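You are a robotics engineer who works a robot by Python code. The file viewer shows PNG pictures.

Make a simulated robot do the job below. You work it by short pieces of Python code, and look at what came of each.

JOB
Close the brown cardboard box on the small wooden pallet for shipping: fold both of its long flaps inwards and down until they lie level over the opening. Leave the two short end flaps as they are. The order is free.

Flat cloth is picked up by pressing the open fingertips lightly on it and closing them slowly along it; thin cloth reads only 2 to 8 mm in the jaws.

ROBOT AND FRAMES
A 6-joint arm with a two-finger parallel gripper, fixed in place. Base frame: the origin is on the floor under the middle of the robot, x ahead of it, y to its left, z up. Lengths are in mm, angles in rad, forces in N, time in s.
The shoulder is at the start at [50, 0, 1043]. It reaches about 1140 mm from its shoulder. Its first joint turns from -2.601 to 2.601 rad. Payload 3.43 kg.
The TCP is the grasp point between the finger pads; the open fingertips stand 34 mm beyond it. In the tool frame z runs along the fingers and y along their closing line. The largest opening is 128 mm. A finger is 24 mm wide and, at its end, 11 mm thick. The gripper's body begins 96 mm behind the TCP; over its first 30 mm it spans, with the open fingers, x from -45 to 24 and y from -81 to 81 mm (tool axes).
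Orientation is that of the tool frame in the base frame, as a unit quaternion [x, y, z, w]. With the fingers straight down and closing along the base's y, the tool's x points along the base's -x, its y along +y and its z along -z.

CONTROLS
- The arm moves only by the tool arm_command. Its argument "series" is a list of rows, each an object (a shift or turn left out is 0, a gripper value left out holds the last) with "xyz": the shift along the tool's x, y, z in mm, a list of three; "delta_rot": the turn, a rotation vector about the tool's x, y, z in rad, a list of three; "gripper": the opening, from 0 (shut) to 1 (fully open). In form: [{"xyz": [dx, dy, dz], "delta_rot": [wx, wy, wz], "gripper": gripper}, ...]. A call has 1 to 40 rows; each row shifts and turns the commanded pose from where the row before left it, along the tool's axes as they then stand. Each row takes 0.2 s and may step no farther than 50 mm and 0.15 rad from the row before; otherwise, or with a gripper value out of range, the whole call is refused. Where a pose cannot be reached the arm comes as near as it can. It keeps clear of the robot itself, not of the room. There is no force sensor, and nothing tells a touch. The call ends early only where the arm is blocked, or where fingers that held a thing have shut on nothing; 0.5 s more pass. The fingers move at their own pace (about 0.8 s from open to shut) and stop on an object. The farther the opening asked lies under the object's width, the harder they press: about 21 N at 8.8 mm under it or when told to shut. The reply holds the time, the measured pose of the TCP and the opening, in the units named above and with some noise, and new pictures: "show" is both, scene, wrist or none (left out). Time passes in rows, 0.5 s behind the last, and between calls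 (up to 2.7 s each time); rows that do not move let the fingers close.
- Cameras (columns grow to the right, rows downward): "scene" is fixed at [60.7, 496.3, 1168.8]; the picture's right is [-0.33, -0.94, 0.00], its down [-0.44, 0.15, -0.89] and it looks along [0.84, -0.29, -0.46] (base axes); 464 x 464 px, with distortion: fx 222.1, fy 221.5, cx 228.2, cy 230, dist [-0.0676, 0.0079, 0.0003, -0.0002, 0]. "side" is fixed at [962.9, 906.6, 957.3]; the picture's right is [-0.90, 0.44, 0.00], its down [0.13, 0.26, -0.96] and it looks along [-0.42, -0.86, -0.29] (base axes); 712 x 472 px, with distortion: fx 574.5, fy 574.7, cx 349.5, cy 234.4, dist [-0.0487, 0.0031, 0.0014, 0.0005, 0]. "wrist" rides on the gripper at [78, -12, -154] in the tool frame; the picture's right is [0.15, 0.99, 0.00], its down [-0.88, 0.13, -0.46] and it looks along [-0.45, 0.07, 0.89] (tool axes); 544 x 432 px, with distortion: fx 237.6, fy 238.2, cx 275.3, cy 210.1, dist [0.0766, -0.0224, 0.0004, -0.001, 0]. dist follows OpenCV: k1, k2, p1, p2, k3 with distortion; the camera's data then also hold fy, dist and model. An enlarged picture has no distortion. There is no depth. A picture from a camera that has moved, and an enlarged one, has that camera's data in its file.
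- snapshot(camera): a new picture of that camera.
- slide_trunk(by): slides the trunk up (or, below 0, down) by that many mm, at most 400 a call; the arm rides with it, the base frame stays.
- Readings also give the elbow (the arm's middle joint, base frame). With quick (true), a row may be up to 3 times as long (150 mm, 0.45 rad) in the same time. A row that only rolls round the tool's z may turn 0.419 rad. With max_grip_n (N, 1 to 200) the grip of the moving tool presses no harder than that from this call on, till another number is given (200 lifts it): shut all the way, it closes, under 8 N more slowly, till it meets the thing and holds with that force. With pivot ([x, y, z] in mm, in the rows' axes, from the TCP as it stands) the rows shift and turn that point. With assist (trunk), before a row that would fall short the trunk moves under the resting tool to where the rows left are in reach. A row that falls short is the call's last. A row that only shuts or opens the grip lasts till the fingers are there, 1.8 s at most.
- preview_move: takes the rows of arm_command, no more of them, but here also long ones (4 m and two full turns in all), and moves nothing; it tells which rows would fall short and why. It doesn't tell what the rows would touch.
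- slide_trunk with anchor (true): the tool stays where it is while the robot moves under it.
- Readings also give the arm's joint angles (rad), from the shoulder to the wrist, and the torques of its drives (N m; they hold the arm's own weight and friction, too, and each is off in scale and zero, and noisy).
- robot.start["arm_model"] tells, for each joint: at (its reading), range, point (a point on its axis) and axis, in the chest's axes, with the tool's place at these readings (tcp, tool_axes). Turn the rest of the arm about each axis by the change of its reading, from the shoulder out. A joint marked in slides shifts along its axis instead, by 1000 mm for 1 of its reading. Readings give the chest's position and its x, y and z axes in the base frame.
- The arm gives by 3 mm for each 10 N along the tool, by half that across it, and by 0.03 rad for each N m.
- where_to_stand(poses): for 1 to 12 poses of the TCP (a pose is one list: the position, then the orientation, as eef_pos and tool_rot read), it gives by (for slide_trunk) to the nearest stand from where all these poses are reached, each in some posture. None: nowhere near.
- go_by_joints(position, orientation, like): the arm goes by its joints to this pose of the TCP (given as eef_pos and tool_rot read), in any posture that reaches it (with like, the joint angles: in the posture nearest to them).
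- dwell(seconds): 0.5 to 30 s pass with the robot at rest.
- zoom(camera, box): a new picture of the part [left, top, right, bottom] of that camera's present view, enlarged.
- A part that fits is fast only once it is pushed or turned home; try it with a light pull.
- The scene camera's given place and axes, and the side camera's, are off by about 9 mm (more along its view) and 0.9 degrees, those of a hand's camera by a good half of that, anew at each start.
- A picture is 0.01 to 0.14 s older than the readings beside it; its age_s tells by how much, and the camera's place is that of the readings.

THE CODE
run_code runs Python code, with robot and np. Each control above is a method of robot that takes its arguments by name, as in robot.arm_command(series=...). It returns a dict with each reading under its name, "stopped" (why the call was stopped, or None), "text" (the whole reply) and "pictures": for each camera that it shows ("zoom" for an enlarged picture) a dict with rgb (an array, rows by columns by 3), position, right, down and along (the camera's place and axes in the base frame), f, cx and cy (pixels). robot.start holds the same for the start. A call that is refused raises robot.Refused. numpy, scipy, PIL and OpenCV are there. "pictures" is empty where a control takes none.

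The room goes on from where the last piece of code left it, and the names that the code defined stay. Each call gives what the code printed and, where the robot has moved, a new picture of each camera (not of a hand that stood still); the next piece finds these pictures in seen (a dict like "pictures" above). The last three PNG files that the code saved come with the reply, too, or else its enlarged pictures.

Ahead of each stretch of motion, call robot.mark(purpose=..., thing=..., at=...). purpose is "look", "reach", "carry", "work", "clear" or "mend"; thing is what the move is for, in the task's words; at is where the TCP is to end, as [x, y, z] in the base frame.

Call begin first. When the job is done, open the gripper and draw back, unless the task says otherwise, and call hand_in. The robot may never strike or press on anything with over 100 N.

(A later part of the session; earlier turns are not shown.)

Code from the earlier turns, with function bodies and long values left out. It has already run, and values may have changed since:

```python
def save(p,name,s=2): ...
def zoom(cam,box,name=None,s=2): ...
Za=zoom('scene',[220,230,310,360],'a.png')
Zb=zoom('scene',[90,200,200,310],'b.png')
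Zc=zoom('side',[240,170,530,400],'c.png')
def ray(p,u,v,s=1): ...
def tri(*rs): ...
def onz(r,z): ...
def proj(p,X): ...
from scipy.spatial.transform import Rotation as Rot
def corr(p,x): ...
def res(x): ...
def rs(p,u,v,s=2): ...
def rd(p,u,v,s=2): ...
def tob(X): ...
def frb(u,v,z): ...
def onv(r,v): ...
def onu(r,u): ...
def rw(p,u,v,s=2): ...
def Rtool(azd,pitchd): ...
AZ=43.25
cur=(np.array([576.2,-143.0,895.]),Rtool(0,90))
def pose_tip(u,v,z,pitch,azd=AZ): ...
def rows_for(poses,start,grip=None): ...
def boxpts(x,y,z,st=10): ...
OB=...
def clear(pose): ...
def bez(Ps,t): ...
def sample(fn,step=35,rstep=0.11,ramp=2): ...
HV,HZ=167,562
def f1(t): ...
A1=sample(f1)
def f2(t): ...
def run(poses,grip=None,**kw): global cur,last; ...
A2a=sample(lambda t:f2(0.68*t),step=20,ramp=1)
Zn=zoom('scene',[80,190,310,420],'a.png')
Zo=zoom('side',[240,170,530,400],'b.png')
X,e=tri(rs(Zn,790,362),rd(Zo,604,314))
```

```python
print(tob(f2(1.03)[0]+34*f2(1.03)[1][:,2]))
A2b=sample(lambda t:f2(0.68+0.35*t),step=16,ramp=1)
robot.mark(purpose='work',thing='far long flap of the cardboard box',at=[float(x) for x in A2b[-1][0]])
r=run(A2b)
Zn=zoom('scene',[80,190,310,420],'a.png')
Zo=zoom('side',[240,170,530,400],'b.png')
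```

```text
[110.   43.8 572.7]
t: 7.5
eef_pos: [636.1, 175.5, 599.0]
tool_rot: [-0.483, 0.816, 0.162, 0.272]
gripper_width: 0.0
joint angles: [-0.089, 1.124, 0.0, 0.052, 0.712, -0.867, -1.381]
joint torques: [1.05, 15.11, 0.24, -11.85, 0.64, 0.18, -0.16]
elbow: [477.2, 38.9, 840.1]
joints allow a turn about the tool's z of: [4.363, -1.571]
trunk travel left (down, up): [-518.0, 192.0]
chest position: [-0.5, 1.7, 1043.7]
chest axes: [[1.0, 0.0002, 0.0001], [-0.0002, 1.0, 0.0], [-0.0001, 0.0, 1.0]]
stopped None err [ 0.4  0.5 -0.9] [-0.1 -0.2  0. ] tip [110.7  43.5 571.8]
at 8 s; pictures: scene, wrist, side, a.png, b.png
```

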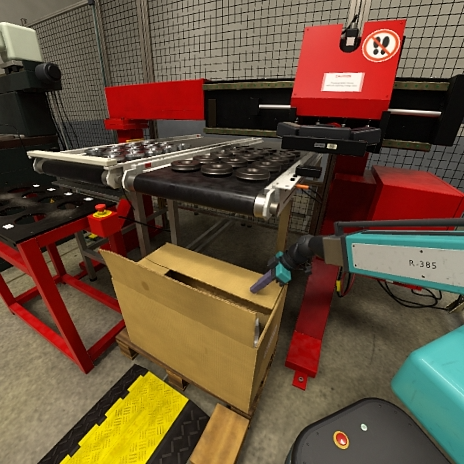

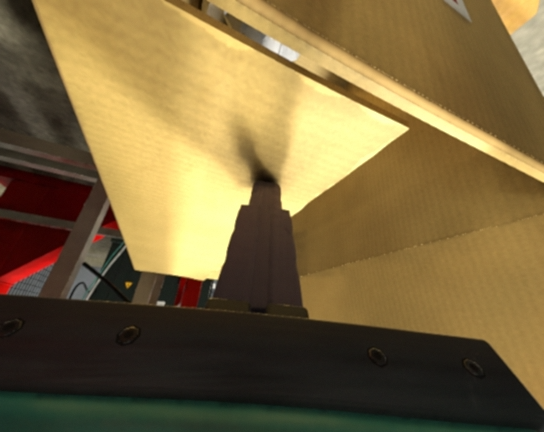

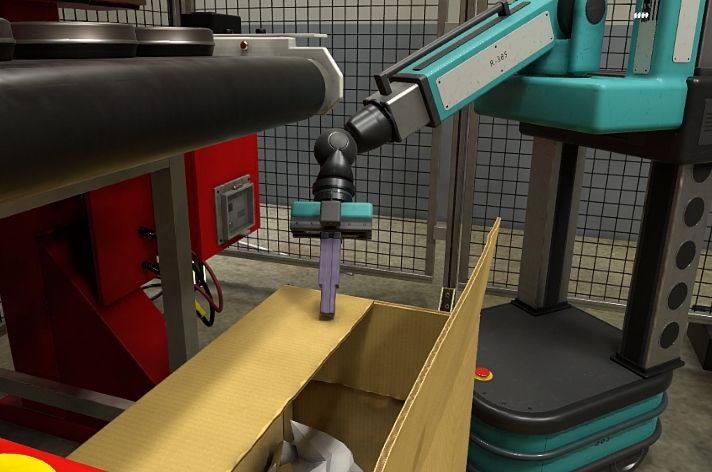

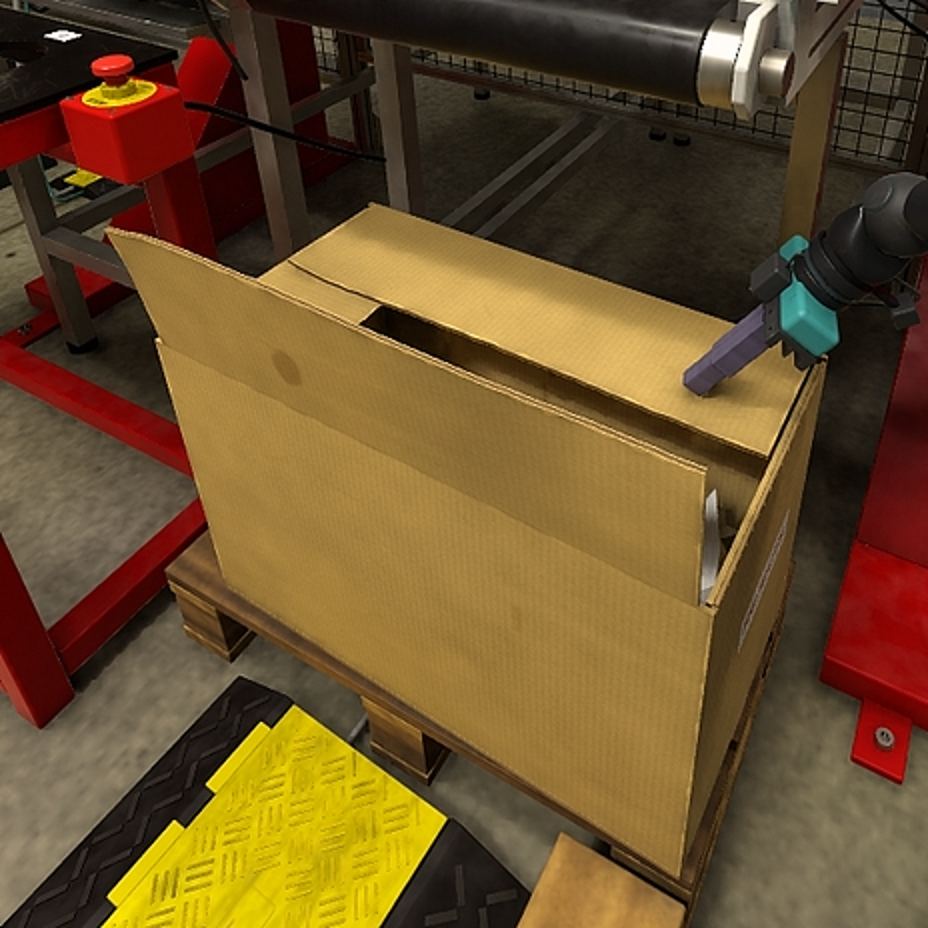

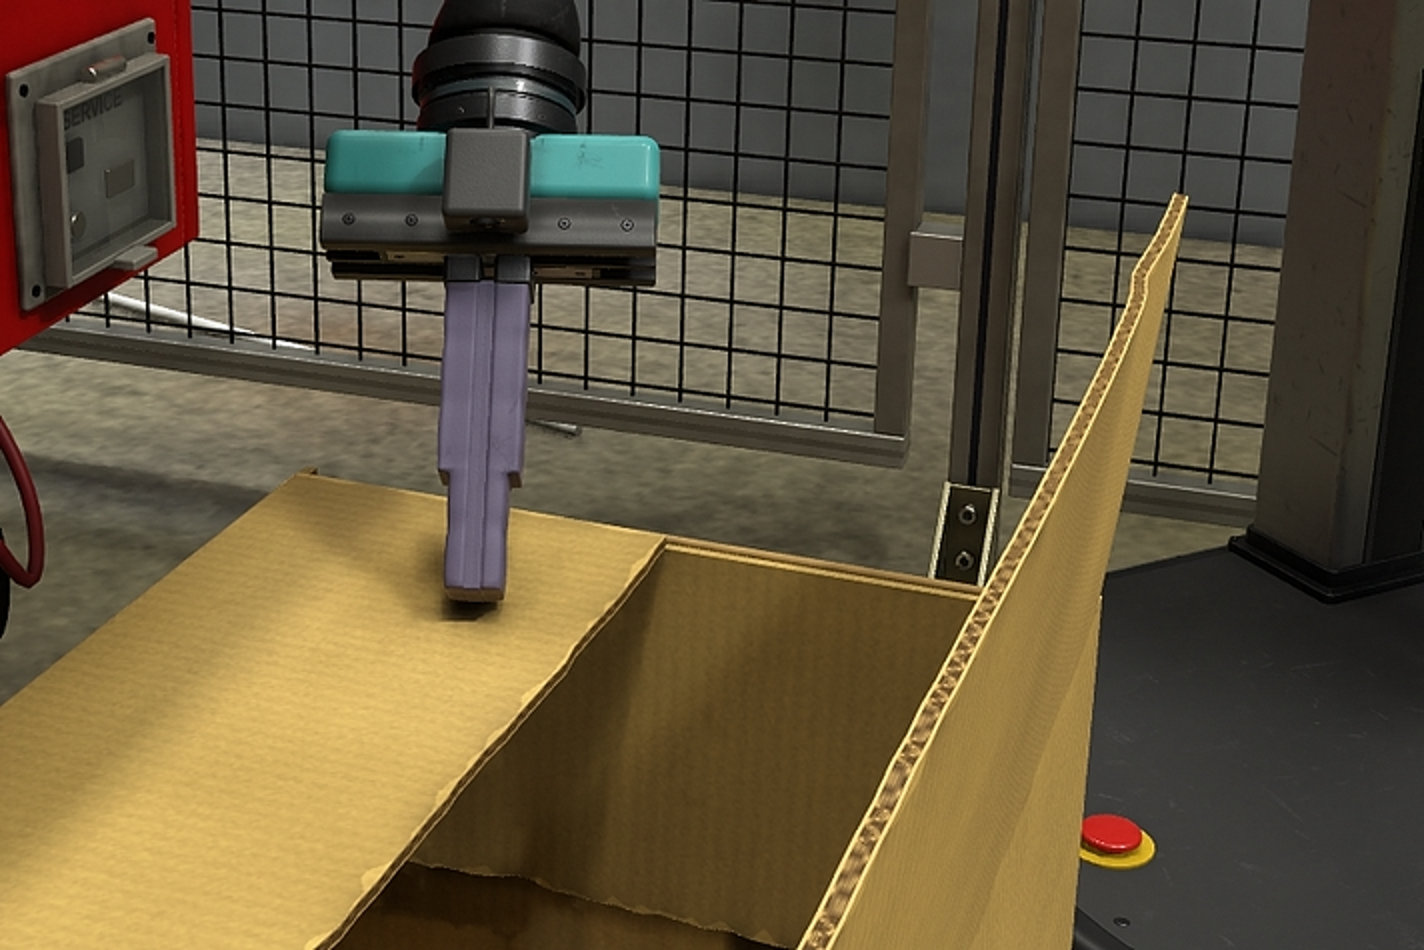

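```python
X,e=tri(rs(Zn,768,455),rd(Zo,667,537),rw(seen['wrist'],409,128,1));print(tob(X),e)
OB['farflap']=((10,635),(0,170),(556,565))
ws=tob(cur[0]-246*cur[1][:,2]);print(ws)
azs=AZ+2+16*np.sin(1.03*np.pi/2);ps=31+21*1.03**2
UN=250
t0=tob(cur[0]+34*cur[1][:,2])
from scipy.interpolate import CubicSpline
K=np.array([[*t0,ps,azs],[128,22,600,53,59],[172,-55,650,55,52],[215,-115,735,58,46],[240,-180,768,60,42],[248,-224,742,60,41],[UN,-220,690,60,41]])
sk=np.r_[0,np.cumsum(np.linalg.norm(np.diff(K[:,:3],axis=0),axis=1))];sp=CubicSpline(sk/sk[-1],K,bc_type='natural')
def f3(t): return pose_tip(*sp(t))
A3=sample(f3)
for p in A3: print(tob(p[0]+34*p[1][:,2]),clear(p))
def f4(t):
    a0=np.arctan2(220-HV,690-HZ);a=a0+(np.radians(-85.5)-a0)*t;r=np.hypot(220-HV,690-HZ)*(1-t)+122*t
    return pose_tip(UN,-HV-r*np.sin(a),HZ+r*np.cos(a),60,41-6*t)
A4=sample(f4,step=20);print()
for p in A4: print(tob(p[0]+34*p[1][:,2]),clear(p))
print(robot.preview_move(series=rows_for(A3+A4,cur))['text'])
```

```text
[ 13.1   3.5 562.1] [np.float64(0.1), np.float64(0.8), np.float64(0.8)]
[-49.2  95.4 797.1]
[115.2  37.9 581. ] (568, {'cable': 53, 'sens': 118, 'plate': 117, 'conv': 65, 'leg': 142, 'farflap': 8, 'nearflap': 138, 'box': 11})
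[125.7  25.1 596.9] (559, {'cable': 61, 'sens': 111, 'plate': 100, 'conv': 49, 'leg': 154, 'farflap': 24, 'nearflap': 123, 'box': 27})
[141.    1.3 615.4] (547, {'cable': 83, 'sens': 116, 'plate': 77, 'conv': 27, 'leg': 180, 'farflap': 43, 'nearflap': 98, 'box': 46})
[155.4 -25.2 630.2] (539, {'cable': 112, 'sens': 136, 'plate': 63, 'conv': 7, 'leg': 210, 'farflap': 58, 'nearflap': 74, 'box': 61})
[169.5 -50.9 646.5] (533, {'cable': 144, 'sens': 160, 'plate': 70, 'conv': 19, 'leg': 240, 'farflap': 81, 'nearflap': 49, 'box': 77})
[183.4 -71.6 668.9] (531, {'cable': 166, 'sens': 181, 'plate': 88, 'conv': 19, 'leg': 265, 'farflap': 110, 'nearflap': 40, 'box': 100})
[196.4 -88.3 695.3] (533, {'cable': 176, 'sens': 199, 'plate': 106, 'conv': 29, 'leg': 286, 'farflap': 142, 'nearflap': 58, 'box': 126})
[ 208.8 -105.   722. ] (537, {'cable': 191, 'sens': 216, 'plate': 127, 'conv': 46, 'leg': 306, 'farflap': 174, 'nearflap': 42, 'box': 153})
[ 220.6 -125.5  746. ] (543, {'cable': 215, 'sens': 229, 'plate': 137, 'conv': 70, 'leg': 330, 'farflap': 205, 'nearflap': 24, 'box': 177})
[ 231.8 -151.8  763.5] (551, {'cable': 246, 'sens': 254, 'plate': 158, 'conv': 100, 'leg': 360, 'farflap': 234, 'nearflap': 27, 'box': 195})
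[ 240.9 -183.8  767.5] (559, {'cable': 282, 'sens': 288, 'plate': 191, 'conv': 133, 'leg': 395, 'farflap': 257, 'nearflap': 31, 'box': 199})
[ 246.4 -214.4  753.9] (564, {'cable': 315, 'sens': 322, 'plate': 226, 'conv': 164, 'leg': 427, 'farflap': 269, 'nearflap': 17, 'box': 187})
[ 249.2 -227.3  723.6] (570, {'cable': 329, 'sens': 340, 'plate': 248, 'conv': 177, 'leg': 441, 'farflap': 260, 'nearflap': 12, 'box': 160})
[ 249.8 -223.2  701. ] (574, {'cable': 327, 'sens': 337, 'plate': 246, 'conv': 173, 'leg': 436, 'farflap': 244, 'nearflap': 8, 'box': 137})
[ 250. -220.  690.] (576, {'cable': 326, 'sens': 335, 'plate': 244, 'conv': 171, 'leg': 433, 'farflap': 235, 'nearflap': 5, 'box': 126})

[ 250.  -214.   691.9] (576, {'cable': 320, 'sens': 330, 'plate': 239, 'conv': 165, 'leg': 427, 'farflap': 231, 'nearflap': 0, 'box': 126})
[ 250.  -201.7  694.9] (576, {'cable': 308, 'sens': 321, 'plate': 231, 'conv': 152, 'leg': 416, 'farflap': 222, 'nearflap': 0, 'box': 127})
[ 250.  -182.9  697.2] (576, {'cable': 290, 'sens': 307, 'plate': 217, 'conv': 134, 'leg': 398, 'farflap': 208, 'nearflap': 0, 'box': 129})
[ 250.  -163.9  696.9] (577, {'cable': 273, 'sens': 293, 'plate': 204, 'conv': 115, 'leg': 380, 'farflap': 193, 'nearflap': 0, 'box': 128})
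[ 250.  -145.2  693.9] (580, {'cable': 257, 'sens': 279, 'plate': 189, 'conv': 97, 'leg': 362, 'farflap': 178, 'nearflap': 0, 'box': 125})
[ 250.  -127.1  688.3] (583, {'cable': 241, 'sens': 266, 'plate': 172, 'conv': 80, 'leg': 344, 'farflap': 161, 'nearflap': 17, 'box': 120})
[ 250.  -110.   680.1] (587, {'cable': 228, 'sens': 253, 'plate': 157, 'conv': 64, 'leg': 328, 'farflap': 144, 'nearflap': 34, 'box': 112})
[250.  -94.3 669.6] (592, {'cable': 218, 'sens': 240, 'plate': 142, 'conv': 49, 'leg': 313, 'farflap': 125, 'nearflap': 38, 'box': 101})
[250.  -80.2 656.9] (598, {'cable': 211, 'sens': 228, 'plate': 131, 'conv': 41, 'leg': 300, 'farflap': 107, 'nearflap': 27, 'box': 88})
[250.  -68.2 642.3] (604, {'cable': 208, 'sens': 220, 'plate': 123, 'conv': 43, 'leg': 289, 'farflap': 88, 'nearflap': 14, 'box': 74})
[250.  -58.5 626.1] (611, {'cable': 207, 'sens': 215, 'plate': 119, 'conv': 54, 'leg': 280, 'farflap': 69, 'nearflap': 15, 'box': 58})
[250.  -51.4 608.7] (618, {'cable': 201, 'sens': 214, 'plate': 121, 'conv': 52, 'leg': 274, 'farflap': 51, 'nearflap': 20, 'box': 40})
[250.  -47.  590.3] (625, {'cable': 199, 'sens': 217, 'plate': 129, 'conv': 50, 'leg': 270, 'farflap': 36, 'nearflap': 23, 'box': 22})
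[250.  -45.6 577.8] (629, {'cable': 200, 'sens': 219, 'plate': 136, 'conv': 50, 'leg': 269, 'farflap': 30, 'nearflap': 23, 'box': 9})
[250.  -45.4 571.6] (631, {'cable': 201, 'sens': 220, 'plate': 140, 'conv': 51, 'leg': 269, 'farflap': 29, 'nearflap': 22, 'box': 3})
every row is in reach
at 8 s; pictures: scene, wrist, side
```

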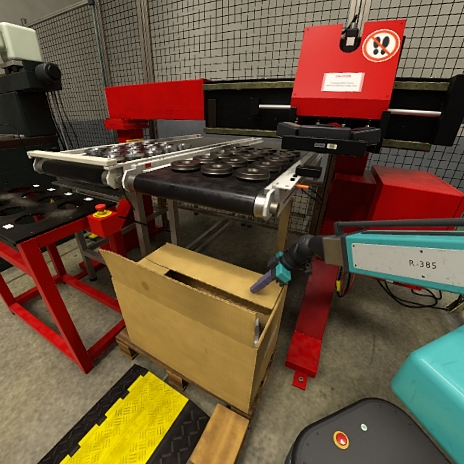

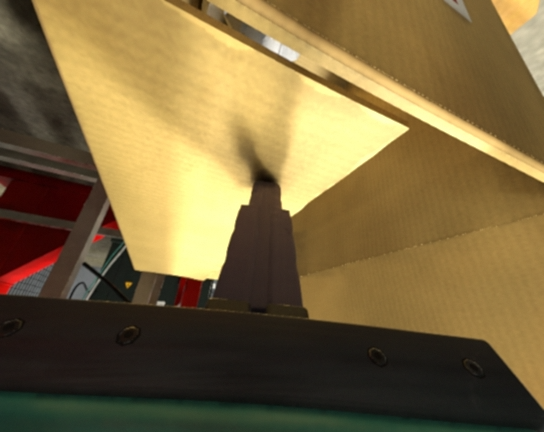

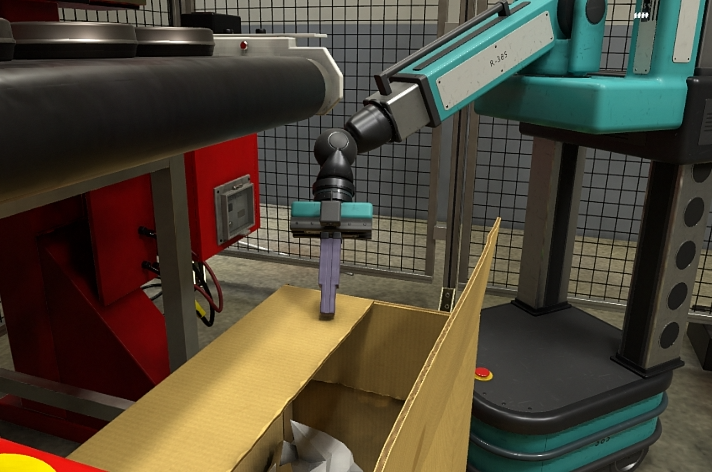

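```python
K=np.array([[*t0,ps,azs],[130,10,596,53,53],[168,-50,640,55,44],[208,-112,735,59,40],[232,-182,772,61,40],[239,-226,745,62,40],[240,-226,690,62,40]]);UN=240
sk=np.r_[0,np.cumsum(np.linalg.norm(np.diff(K[:,:3],axis=0),axis=1))];sp=CubicSpline(sk/sk[-1],K,bc_type='natural')
A3=sample(f3)
for p in A3: print(tob(p[0]+34*p[1][:,2]),tob(p[0]-246*p[1][:,2]),clear(p))
print(robot.preview_move(series=rows_for(A3,cur))['text'])
```

```text
[114.7  35.7 578.4] [-46.8  81.7 802.5] (564, {'cable': 59, 'sens': 122, 'plate': 121, 'conv': 68, 'leg': 148, 'farflap': 6, 'nearflap': 134, 'box': 9})
[124.5  19.2 589.9] [-40.5  53.7 813.5] (549, {'cable': 79, 'sens': 126, 'plate': 109, 'conv': 59, 'leg': 170, 'farflap': 17, 'nearflap': 113, 'box': 20})
[139.7  -5.9 606.1] [-26.8  13.8 830.4] (534, {'cable': 114, 'sens': 142, 'plate': 92, 'conv': 40, 'leg': 203, 'farflap': 33, 'nearflap': 83, 'box': 36})
[155.2 -30.7 622.8] [ -9.  -21.9 849.5] (527, {'cable': 148, 'sens': 163, 'plate': 86, 'conv': 21, 'leg': 234, 'farflap': 52, 'nearflap': 57, 'box': 53})
[170.1 -53.  643.4] [ 10.2 -51.9 873.3] (524, {'cable': 163, 'sens': 184, 'plate': 93, 'conv': 40, 'leg': 261, 'farflap': 80, 'nearflap': 32, 'box': 74})
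[182.9 -71.  669.3] [ 28.  -74.9 902.5] (525, {'cable': 175, 'sens': 203, 'plate': 108, 'conv': 25, 'leg': 281, 'farflap': 111, 'nearflap': 35, 'box': 100})
[193.9 -87.  697.5] [ 44.  -93.7 933.9] (527, {'cable': 186, 'sens': 212, 'plate': 126, 'conv': 38, 'leg': 298, 'farflap': 144, 'nearflap': 59, 'box': 129})
[ 204.2 -104.5  725.3] [  58.7 -112.5  964.4] (532, {'cable': 202, 'sens': 220, 'plate': 129, 'conv': 55, 'leg': 317, 'farflap': 177, 'nearflap': 42, 'box': 157})
[ 214.5 -126.2  750. ] [  72.7 -134.5  991.4] (538, {'cable': 224, 'sens': 235, 'plate': 140, 'conv': 76, 'leg': 340, 'farflap': 209, 'nearflap': 25, 'box': 181})
[ 224.6 -153.9  768. ] [  86.3 -162.  1011.3] (546, {'cable': 253, 'sens': 259, 'plate': 163, 'conv': 104, 'leg': 368, 'farflap': 240, 'nearflap': 32, 'box': 200})
[ 233.  -187.1  771.2] [  98.  -194.8 1016.4] (555, {'cable': 288, 'sens': 292, 'plate': 195, 'conv': 137, 'leg': 401, 'farflap': 263, 'nearflap': 35, 'box': 203})
[ 237.9 -217.6  755.7] [ 105.8 -225.1 1002.5] (563, {'cable': 319, 'sens': 325, 'plate': 228, 'conv': 167, 'leg': 432, 'farflap': 273, 'nearflap': 20, 'box': 190})
[ 239.9 -230.7  724.5] [ 109.1 -238.2  972. ] (569, {'cable': 332, 'sens': 344, 'plate': 250, 'conv': 181, 'leg': 445, 'farflap': 263, 'nearflap': 16, 'box': 163})
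[ 240.  -228.3  701.4] [ 109.  -235.7  948.7] (572, {'cable': 332, 'sens': 342, 'plate': 251, 'conv': 179, 'leg': 443, 'farflap': 249, 'nearflap': 13, 'box': 140})
[ 240. -226.  690.] [ 108.8 -233.5  937.2] (574, {'cable': 331, 'sens': 340, 'plate': 250, 'conv': 177, 'leg': 440, 'farflap': 241, 'nearflap': 11, 'box': 128})
every row is in reach
at 8 s; pictures: scene, wrist, side
```

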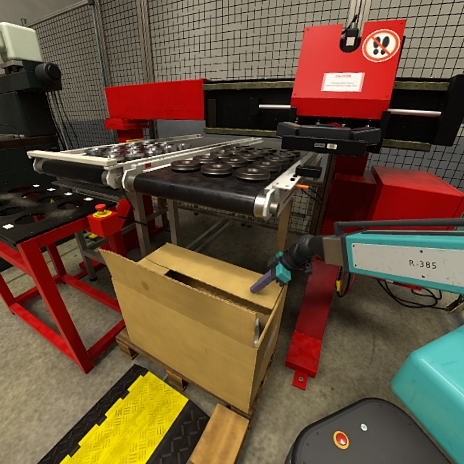

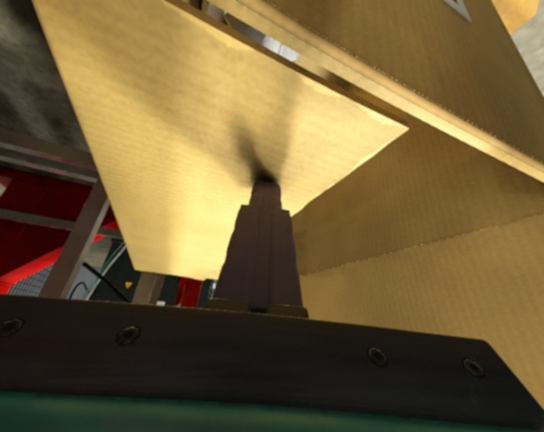

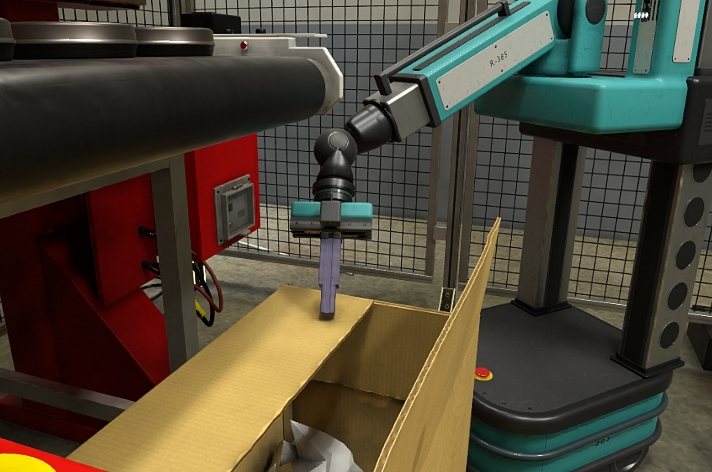

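```python
robot.mark(purpose='reach',thing='near long flap of the cardboard box',at=[float(x) for x in A3[-1][0]])
r=run(A3[:3])
Zn=zoom('scene',[80,190,310,420],'a.png')
Zo=zoom('side',[240,170,530,400],'b.png')
```

```text
t: 8.6
eef_pos: [619.7, 233.8, 633.9]
tool_rot: [-0.4, 0.861, 0.132, 0.285]
gripper_width: 0.0
joint angles: [-0.251, 1.162, 0.0, 0.014, 0.565, -0.702, -0.97]
joint torques: [0.46, 14.04, 0.64, -10.25, 0.52, 0.48, -0.08]
elbow: [435.3, 100.4, 869.7]
joints allow a turn about the tool's z of: [4.014, -1.92]
trunk travel left (down, up): [-518.0, 192.0]
chest position: [-0.4, 1.6, 1043.7]
chest axes: [[1.0, 0.0001, 0.0], [-0.0001, 1.0, 0.0001], [0.0, -0.0001, 1.0]]
stopped None err [-0.3  0.   0.5] [0.1 0.2 0.1] tip [139.4  -6.1 606.6]
at 9 s; pictures: scene, wrist, side, a.png, b.png
```

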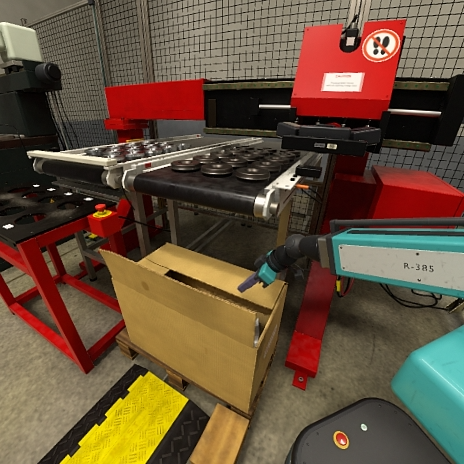

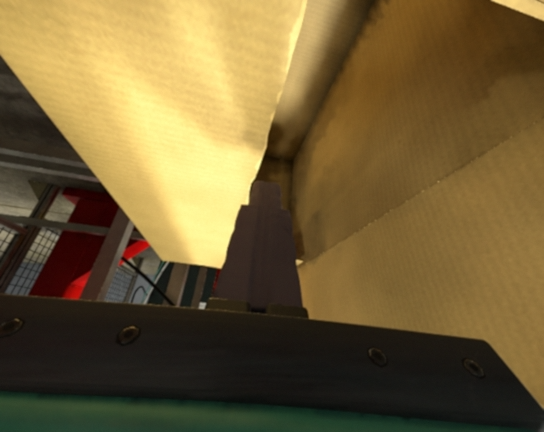

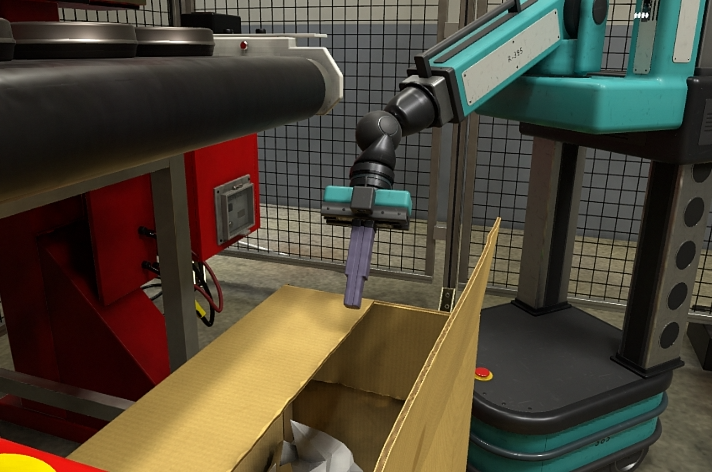

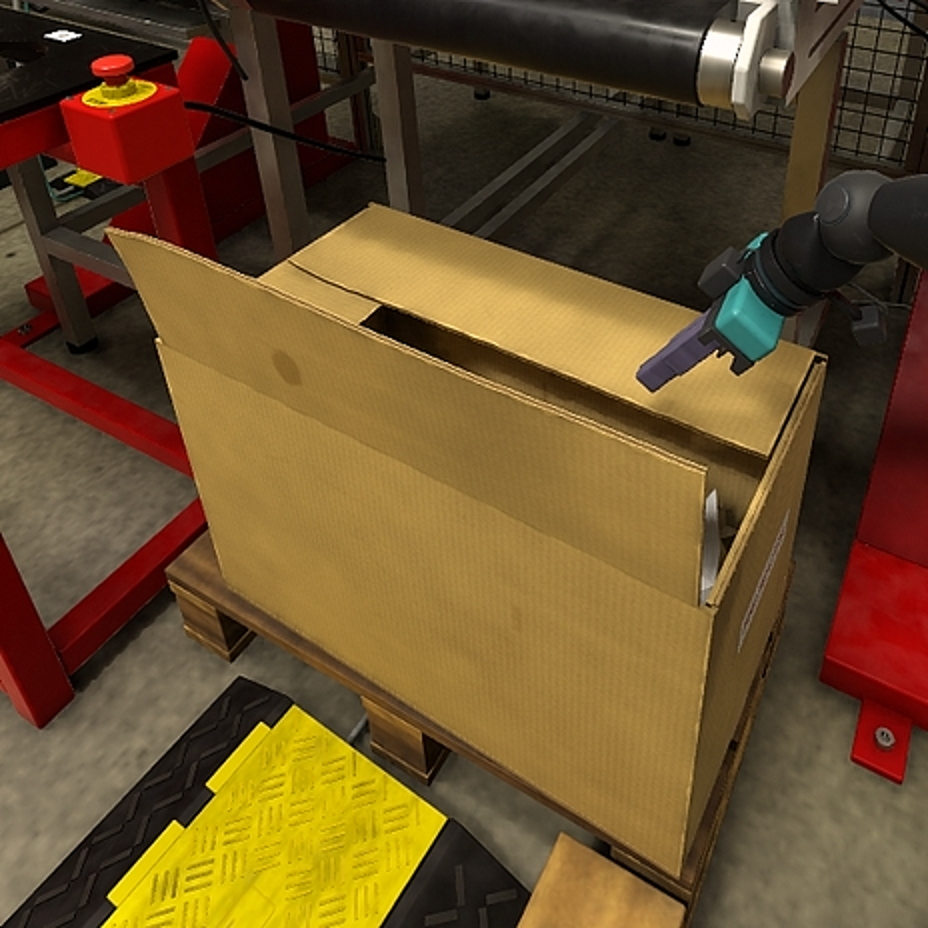

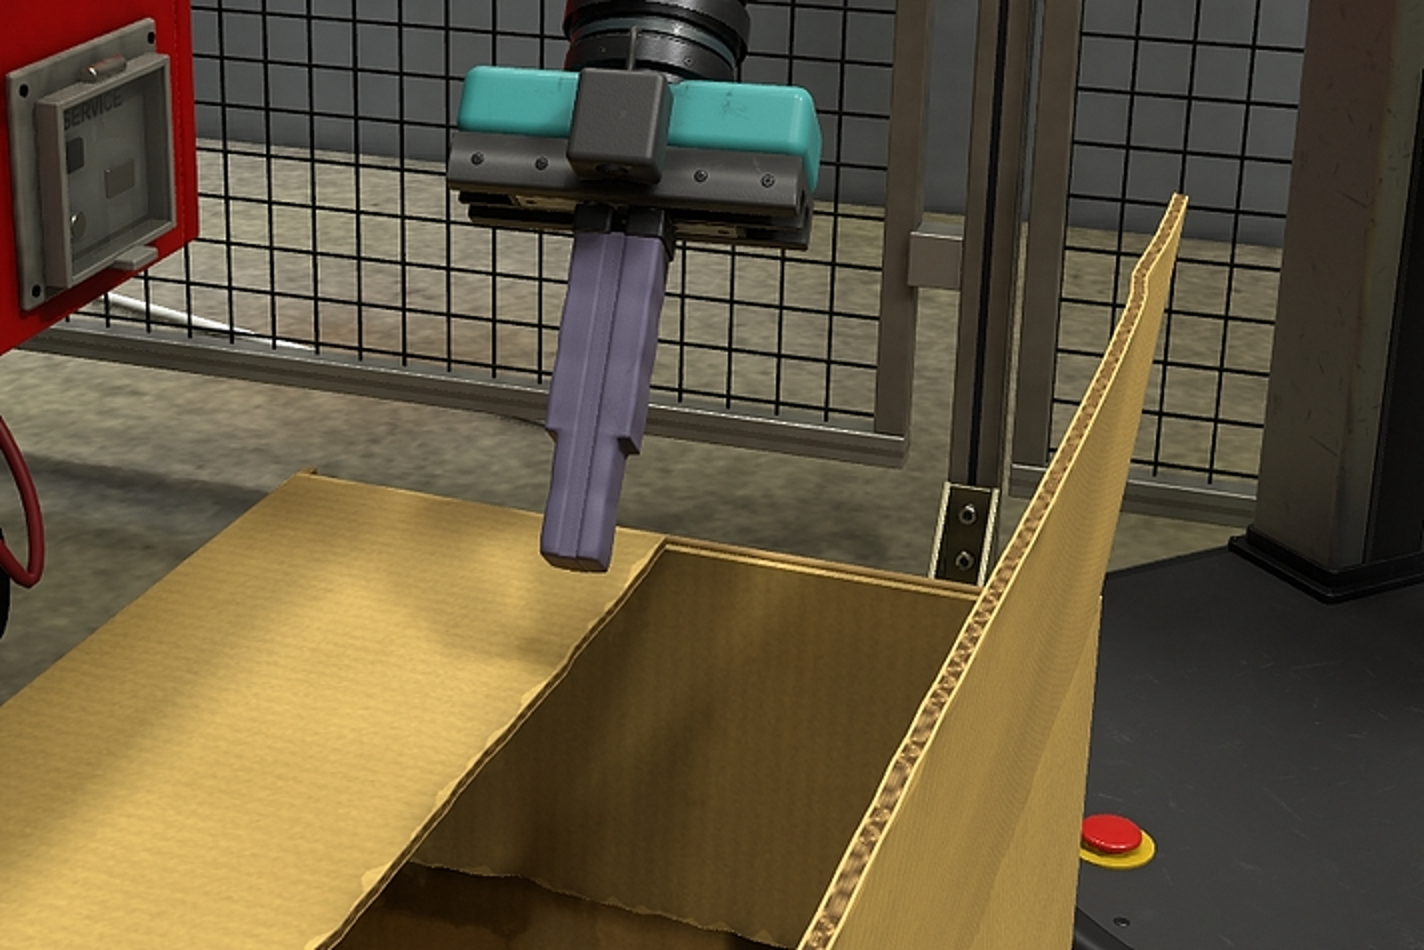

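```python
r=run(A3[3:])
def f4(t):
    a0=np.arctan2(226-HV,690-HZ);a=a0+(np.radians(-85.7)-a0)*t;r=np.hypot(226-HV,690-HZ)*(1-t)+123*t
    return pose_tip(UN,-HV-r*np.sin(a),HZ+r*np.cos(a),62-2*t,40-7*t)
A4=sample(f4,step=19);print()
for p in A4: print(tob(p[0]+34*p[1][:,2]),clear(p))
print(robot.preview_move(series=rows_for(A4,cur))['text'])
```

```text
t: 11.4
eef_pos: [543.1, 467.2, 720.6]
tool_rot: [-0.332, 0.912, 0.084, 0.227]
gripper_width: 0.0
joint angles: [-0.771, 1.386, 0.0, 0.054, -0.042, -0.897, 0.093]
joint torques: [0.72, 15.85, 0.03, -4.87, 0.13, 0.69, -0.16]
elbow: [385.4, 326.0, 954.3]
joints allow a turn about the tool's z of: [2.793, -2.967]
trunk travel left (down, up): [-518.0, 192.0]
chest position: [-0.6, 1.8, 1043.7]
chest axes: [[1.0, 0.0001, 0.0002], [-0.0001, 1.0, -0.0001], [-0.0002, 0.0001, 1.0]]
stopped None err [-0.1 -0.9  0.6] [-0.1 -0.   0. ] tip [ 239.3 -225.5  690.6]

[ 240.  -220.3  692.1] (573, {'cable': 326, 'sens': 336, 'plate': 246, 'conv': 171, 'leg': 435, 'farflap': 237, 'nearflap': 5, 'box': 128})
[ 240.  -208.6  695.4] (573, {'cable': 314, 'sens': 328, 'plate': 237, 'conv': 160, 'leg': 424, 'farflap': 229, 'nearflap': 0, 'box': 129})
[ 240.  -190.6  698.5] (572, {'cable': 297, 'sens': 314, 'plate': 224, 'conv': 142, 'leg': 407, 'farflap': 216, 'nearflap': 0, 'box': 130})
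[ 240.  -172.3  699.2] (572, {'cable': 280, 'sens': 301, 'plate': 210, 'conv': 124, 'leg': 389, 'farflap': 202, 'nearflap': 0, 'box': 131})
[ 240.  -154.1  697.4] (574, {'cable': 264, 'sens': 287, 'plate': 196, 'conv': 107, 'leg': 372, 'farflap': 187, 'nearflap': 0, 'box': 129})
[ 240.  -136.4  693.3] (576, {'cable': 249, 'sens': 274, 'plate': 184, 'conv': 89, 'leg': 355, 'farflap': 171, 'nearflap': 8, 'box': 125})
[ 240.  -119.3  686.7] (579, {'cable': 235, 'sens': 262, 'plate': 168, 'conv': 73, 'leg': 338, 'farflap': 155, 'nearflap': 24, 'box': 118})
[ 240.  -103.4  677.9] (583, {'cable': 223, 'sens': 250, 'plate': 153, 'conv': 58, 'leg': 323, 'farflap': 138, 'nearflap': 39, 'box': 110})
[240.  -88.8 667. ] (587, {'cable': 214, 'sens': 237, 'plate': 140, 'conv': 46, 'leg': 309, 'farflap': 120, 'nearflap': 38, 'box': 99})
[240.  -75.9 654.2] (592, {'cable': 208, 'sens': 227, 'plate': 129, 'conv': 40, 'leg': 297, 'farflap': 102, 'nearflap': 25, 'box': 86})
[240.  -64.9 639.7] (598, {'cable': 205, 'sens': 219, 'plate': 121, 'conv': 44, 'leg': 287, 'farflap': 84, 'nearflap': 13, 'box': 71})
[240.  -56.1 623.9] (604, {'cable': 206, 'sens': 215, 'plate': 119, 'conv': 56, 'leg': 279, 'farflap': 66, 'nearflap': 16, 'box': 55})
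[240.  -49.6 606.9] (610, {'cable': 203, 'sens': 214, 'plate': 122, 'conv': 53, 'leg': 273, 'farflap': 49, 'nearflap': 19, 'box': 38})
[240.  -45.7 589.3] (616, {'cable': 201, 'sens': 218, 'plate': 129, 'conv': 52, 'leg': 270, 'farflap': 35, 'nearflap': 21, 'box': 21})
[240.  -44.5 577.3] (620, {'cable': 201, 'sens': 221, 'plate': 137, 'conv': 53, 'leg': 269, 'farflap': 30, 'nearflap': 20, 'box': 9})
[240.  -44.3 571.2] (622, {'cable': 202, 'sens': 222, 'plate': 141, 'conv': 54, 'leg': 269, 'farflap': 28, 'nearflap': 20, 'box': 3})
every row is in reach
at 11 s; pictures: scene, wrist, side
```

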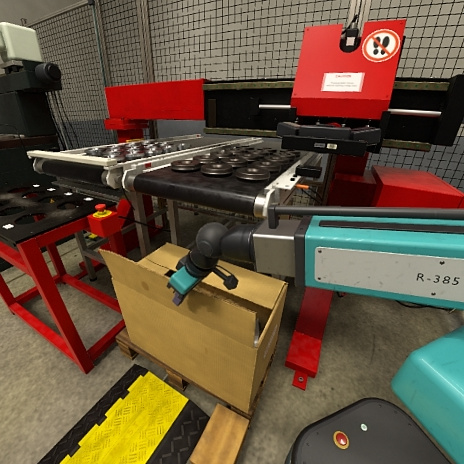

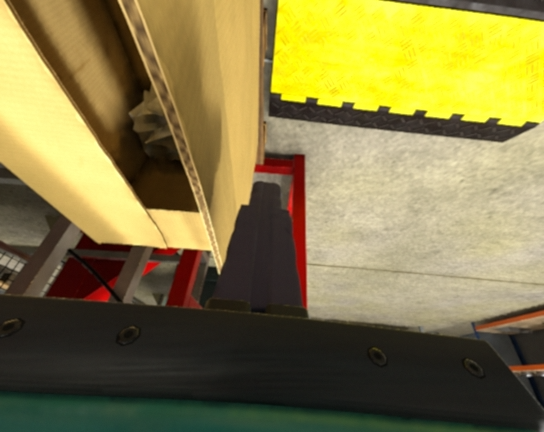

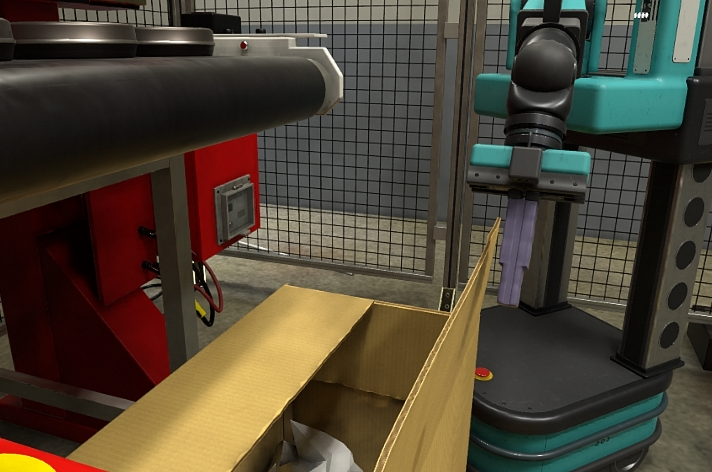

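```python
robot.mark(purpose='work',thing='near long flap of the cardboard box',at=[float(x) for x in A4[-1][0]])
r=run(A4)
Zn=zoom('scene',[80,190,310,420],'a.png')
Zo=zoom('side',[240,170,530,400],'b.png')
```

```text
t: 14.9
eef_pos: [664.8, 336.8, 602.1]
tool_rot: [-0.275, 0.926, 0.075, 0.248]
gripper_width: 0.0
joint angles: [-0.483, 1.194, 0.0, 0.101, 0.082, -0.672, -0.145]
joint torques: [0.33, 16.73, 0.13, -10.13, 0.1, 0.78, -0.08]
elbow: [479.2, 225.1, 852.2]
joints allow a turn about the tool's z of: [3.142, -2.793]
trunk travel left (down, up): [-518.0, 192.0]
chest position: [-0.5, 1.7, 1043.7]
chest axes: [[1.0, 0.0001, 0.0001], [-0.0001, 1.0, 0.0], [-0.0001, 0.0, 1.0]]
stopped None err [-0.8 -0.   1.4] [-0.2 -0.  -0. ] tip [239.5 -45.  572.7]
at 15 s; pictures: scene, wrist, side, a.png, b.png
```

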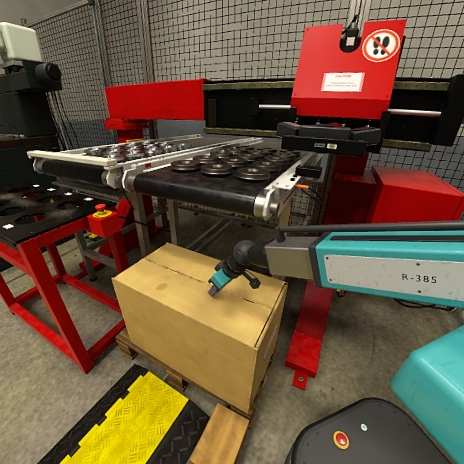

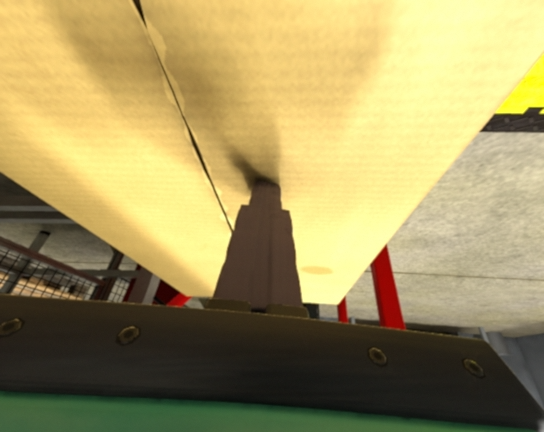

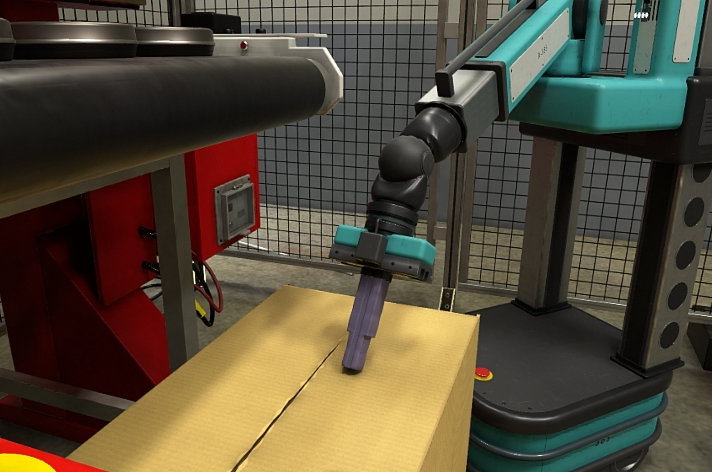

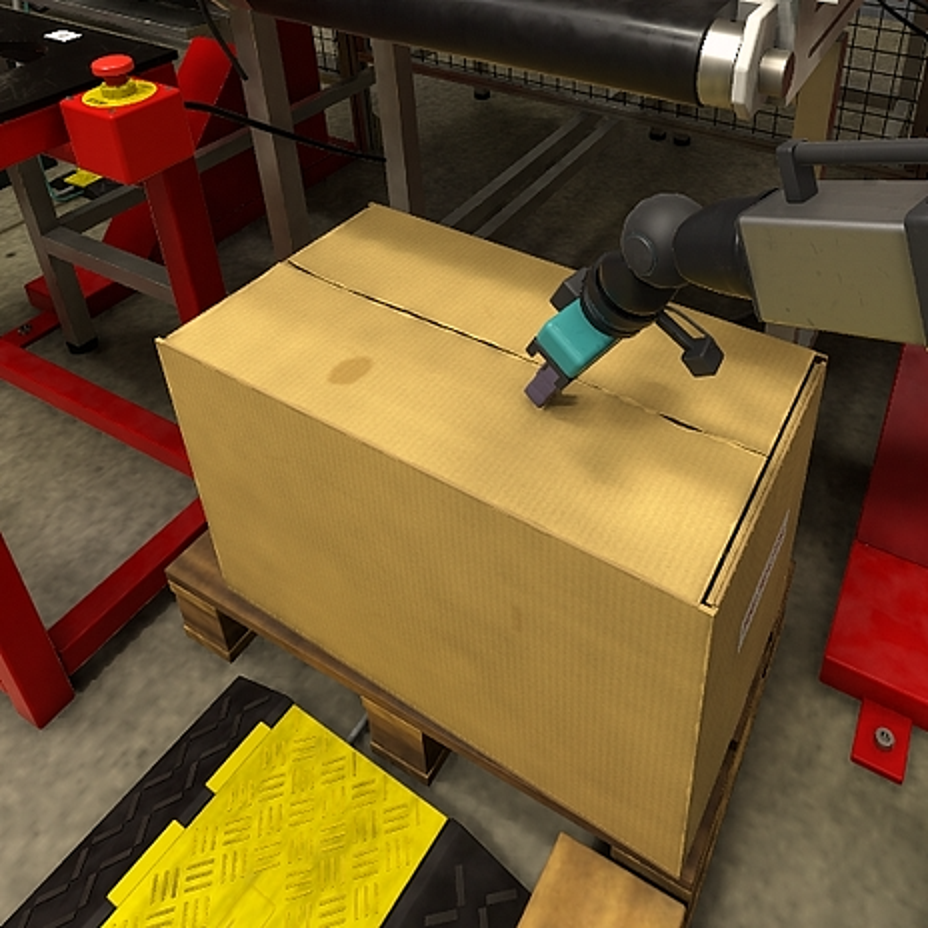

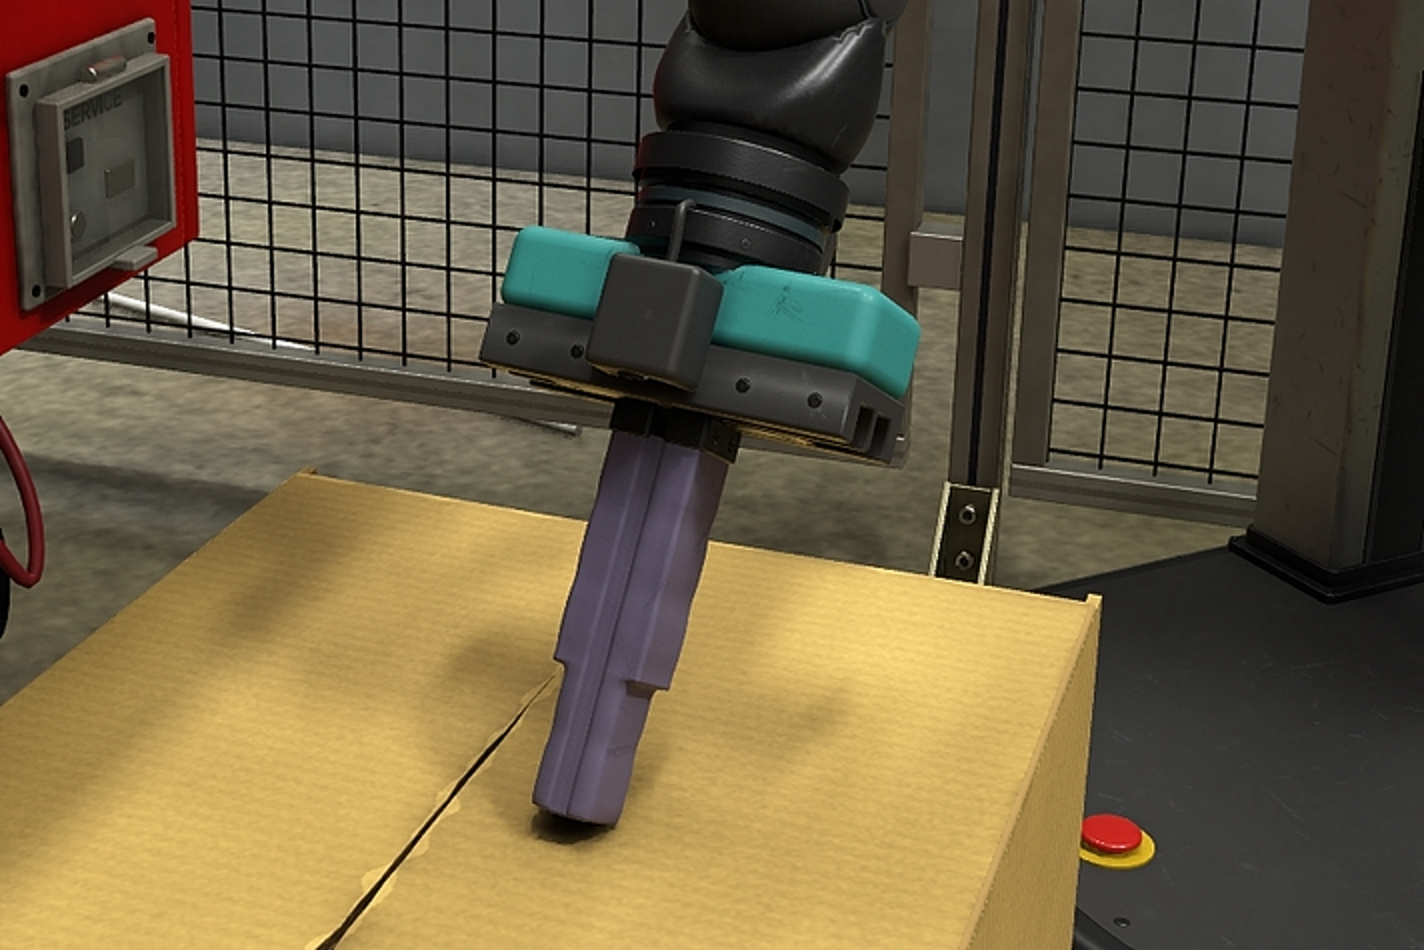

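```python
t1=tob(cur[0]+34*cur[1][:,2])
def f5(t): return pose_tip(*bez([t1,[228,-70,650],[215,-160,745]],t),60,33)
A5=sample(f5)
OB['nearflap']=((10,635),(-170,0),(556,565))
for p in A5: print(tob(p[0]+34*p[1][:,2]),clear(p))
rows=rows_for(A5,cur)
for row in rows[2:]: row['gripper']=1
pv=robot.preview_move(series=rows)['text'];print(pv)
if 'every row' in pv and min(clear(p)[1]['conv'] for p in A5)>25:
    robot.mark(purpose='clear',thing='cardboard box',at=[float(x) for x in A5[-1][0]])
    r=robot.arm_command(series=rows);cur=A5[-1];print(r['text'])
    Zn=zoom('scene',[80,190,310,420],'a.png')
    Zo=zoom('side',[240,170,530,400],'b.png')
```

```text
[238.6 -47.6 580.7] (617, {'cable': 204, 'sens': 223, 'plate': 137, 'conv': 56, 'leg': 272, 'farflap': 34, 'nearflap': 9, 'box': 12})
[235.8 -55.2 599.1] (606, {'cable': 210, 'sens': 223, 'plate': 132, 'conv': 62, 'leg': 279, 'farflap': 49, 'nearflap': 28, 'box': 31})
[231.8 -68.8 625.9] (591, {'cable': 213, 'sens': 228, 'plate': 133, 'conv': 60, 'leg': 291, 'farflap': 76, 'nearflap': 54, 'box': 57})
[228.1 -84.4 651.5] (577, {'cable': 215, 'sens': 239, 'plate': 142, 'conv': 52, 'leg': 306, 'farflap': 106, 'nearflap': 80, 'box': 83})
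[ 224.6 -101.6  676.2] (565, {'cable': 223, 'sens': 250, 'plate': 157, 'conv': 61, 'leg': 323, 'farflap': 136, 'nearflap': 105, 'box': 108})
[ 221.2 -120.1  699.9] (554, {'cable': 235, 'sens': 254, 'plate': 163, 'conv': 77, 'leg': 340, 'farflap': 166, 'nearflap': 128, 'box': 131})
[ 218.1 -139.7  722.8] (545, {'cable': 252, 'sens': 264, 'plate': 168, 'conv': 94, 'leg': 359, 'farflap': 196, 'nearflap': 151, 'box': 154})
[ 216.  -153.1  737.7] (539, {'cable': 264, 'sens': 272, 'plate': 175, 'conv': 108, 'leg': 372, 'farflap': 216, 'nearflap': 166, 'box': 169})
[ 215. -160.  745.] (537, {'cable': 271, 'sens': 277, 'plate': 179, 'conv': 114, 'leg': 378, 'farflap': 226, 'nearflap': 174, 'box': 177})
every row is in reach
t: 17.1
eef_pos: [567.3, 402.0, 775.0]
tool_rot: [-0.274, 0.926, 0.072, 0.249]
gripper_width: 128.0
joint angles: [-0.682, 1.468, 0.0, 0.016, -0.068, -0.948, 0.131]
joint torques: [0.46, 15.8, 0.25, -2.81, 0.12, 0.76, -0.12]
elbow: [387.7, 275.5, 997.0]
joints allow a turn about the tool's z of: [2.793, -3.142]
trunk travel left (down, up): [-518.0, 192.0]
chest position: [-0.6, 1.7, 1043.7]
chest axes: [[1.0, 0.0001, 0.0002], [-0.0001, 1.0, 0.0], [-0.0002, 0.0, 1.0]]
at 17 s; pictures: scene, wrist, side, a.png, b.png
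```

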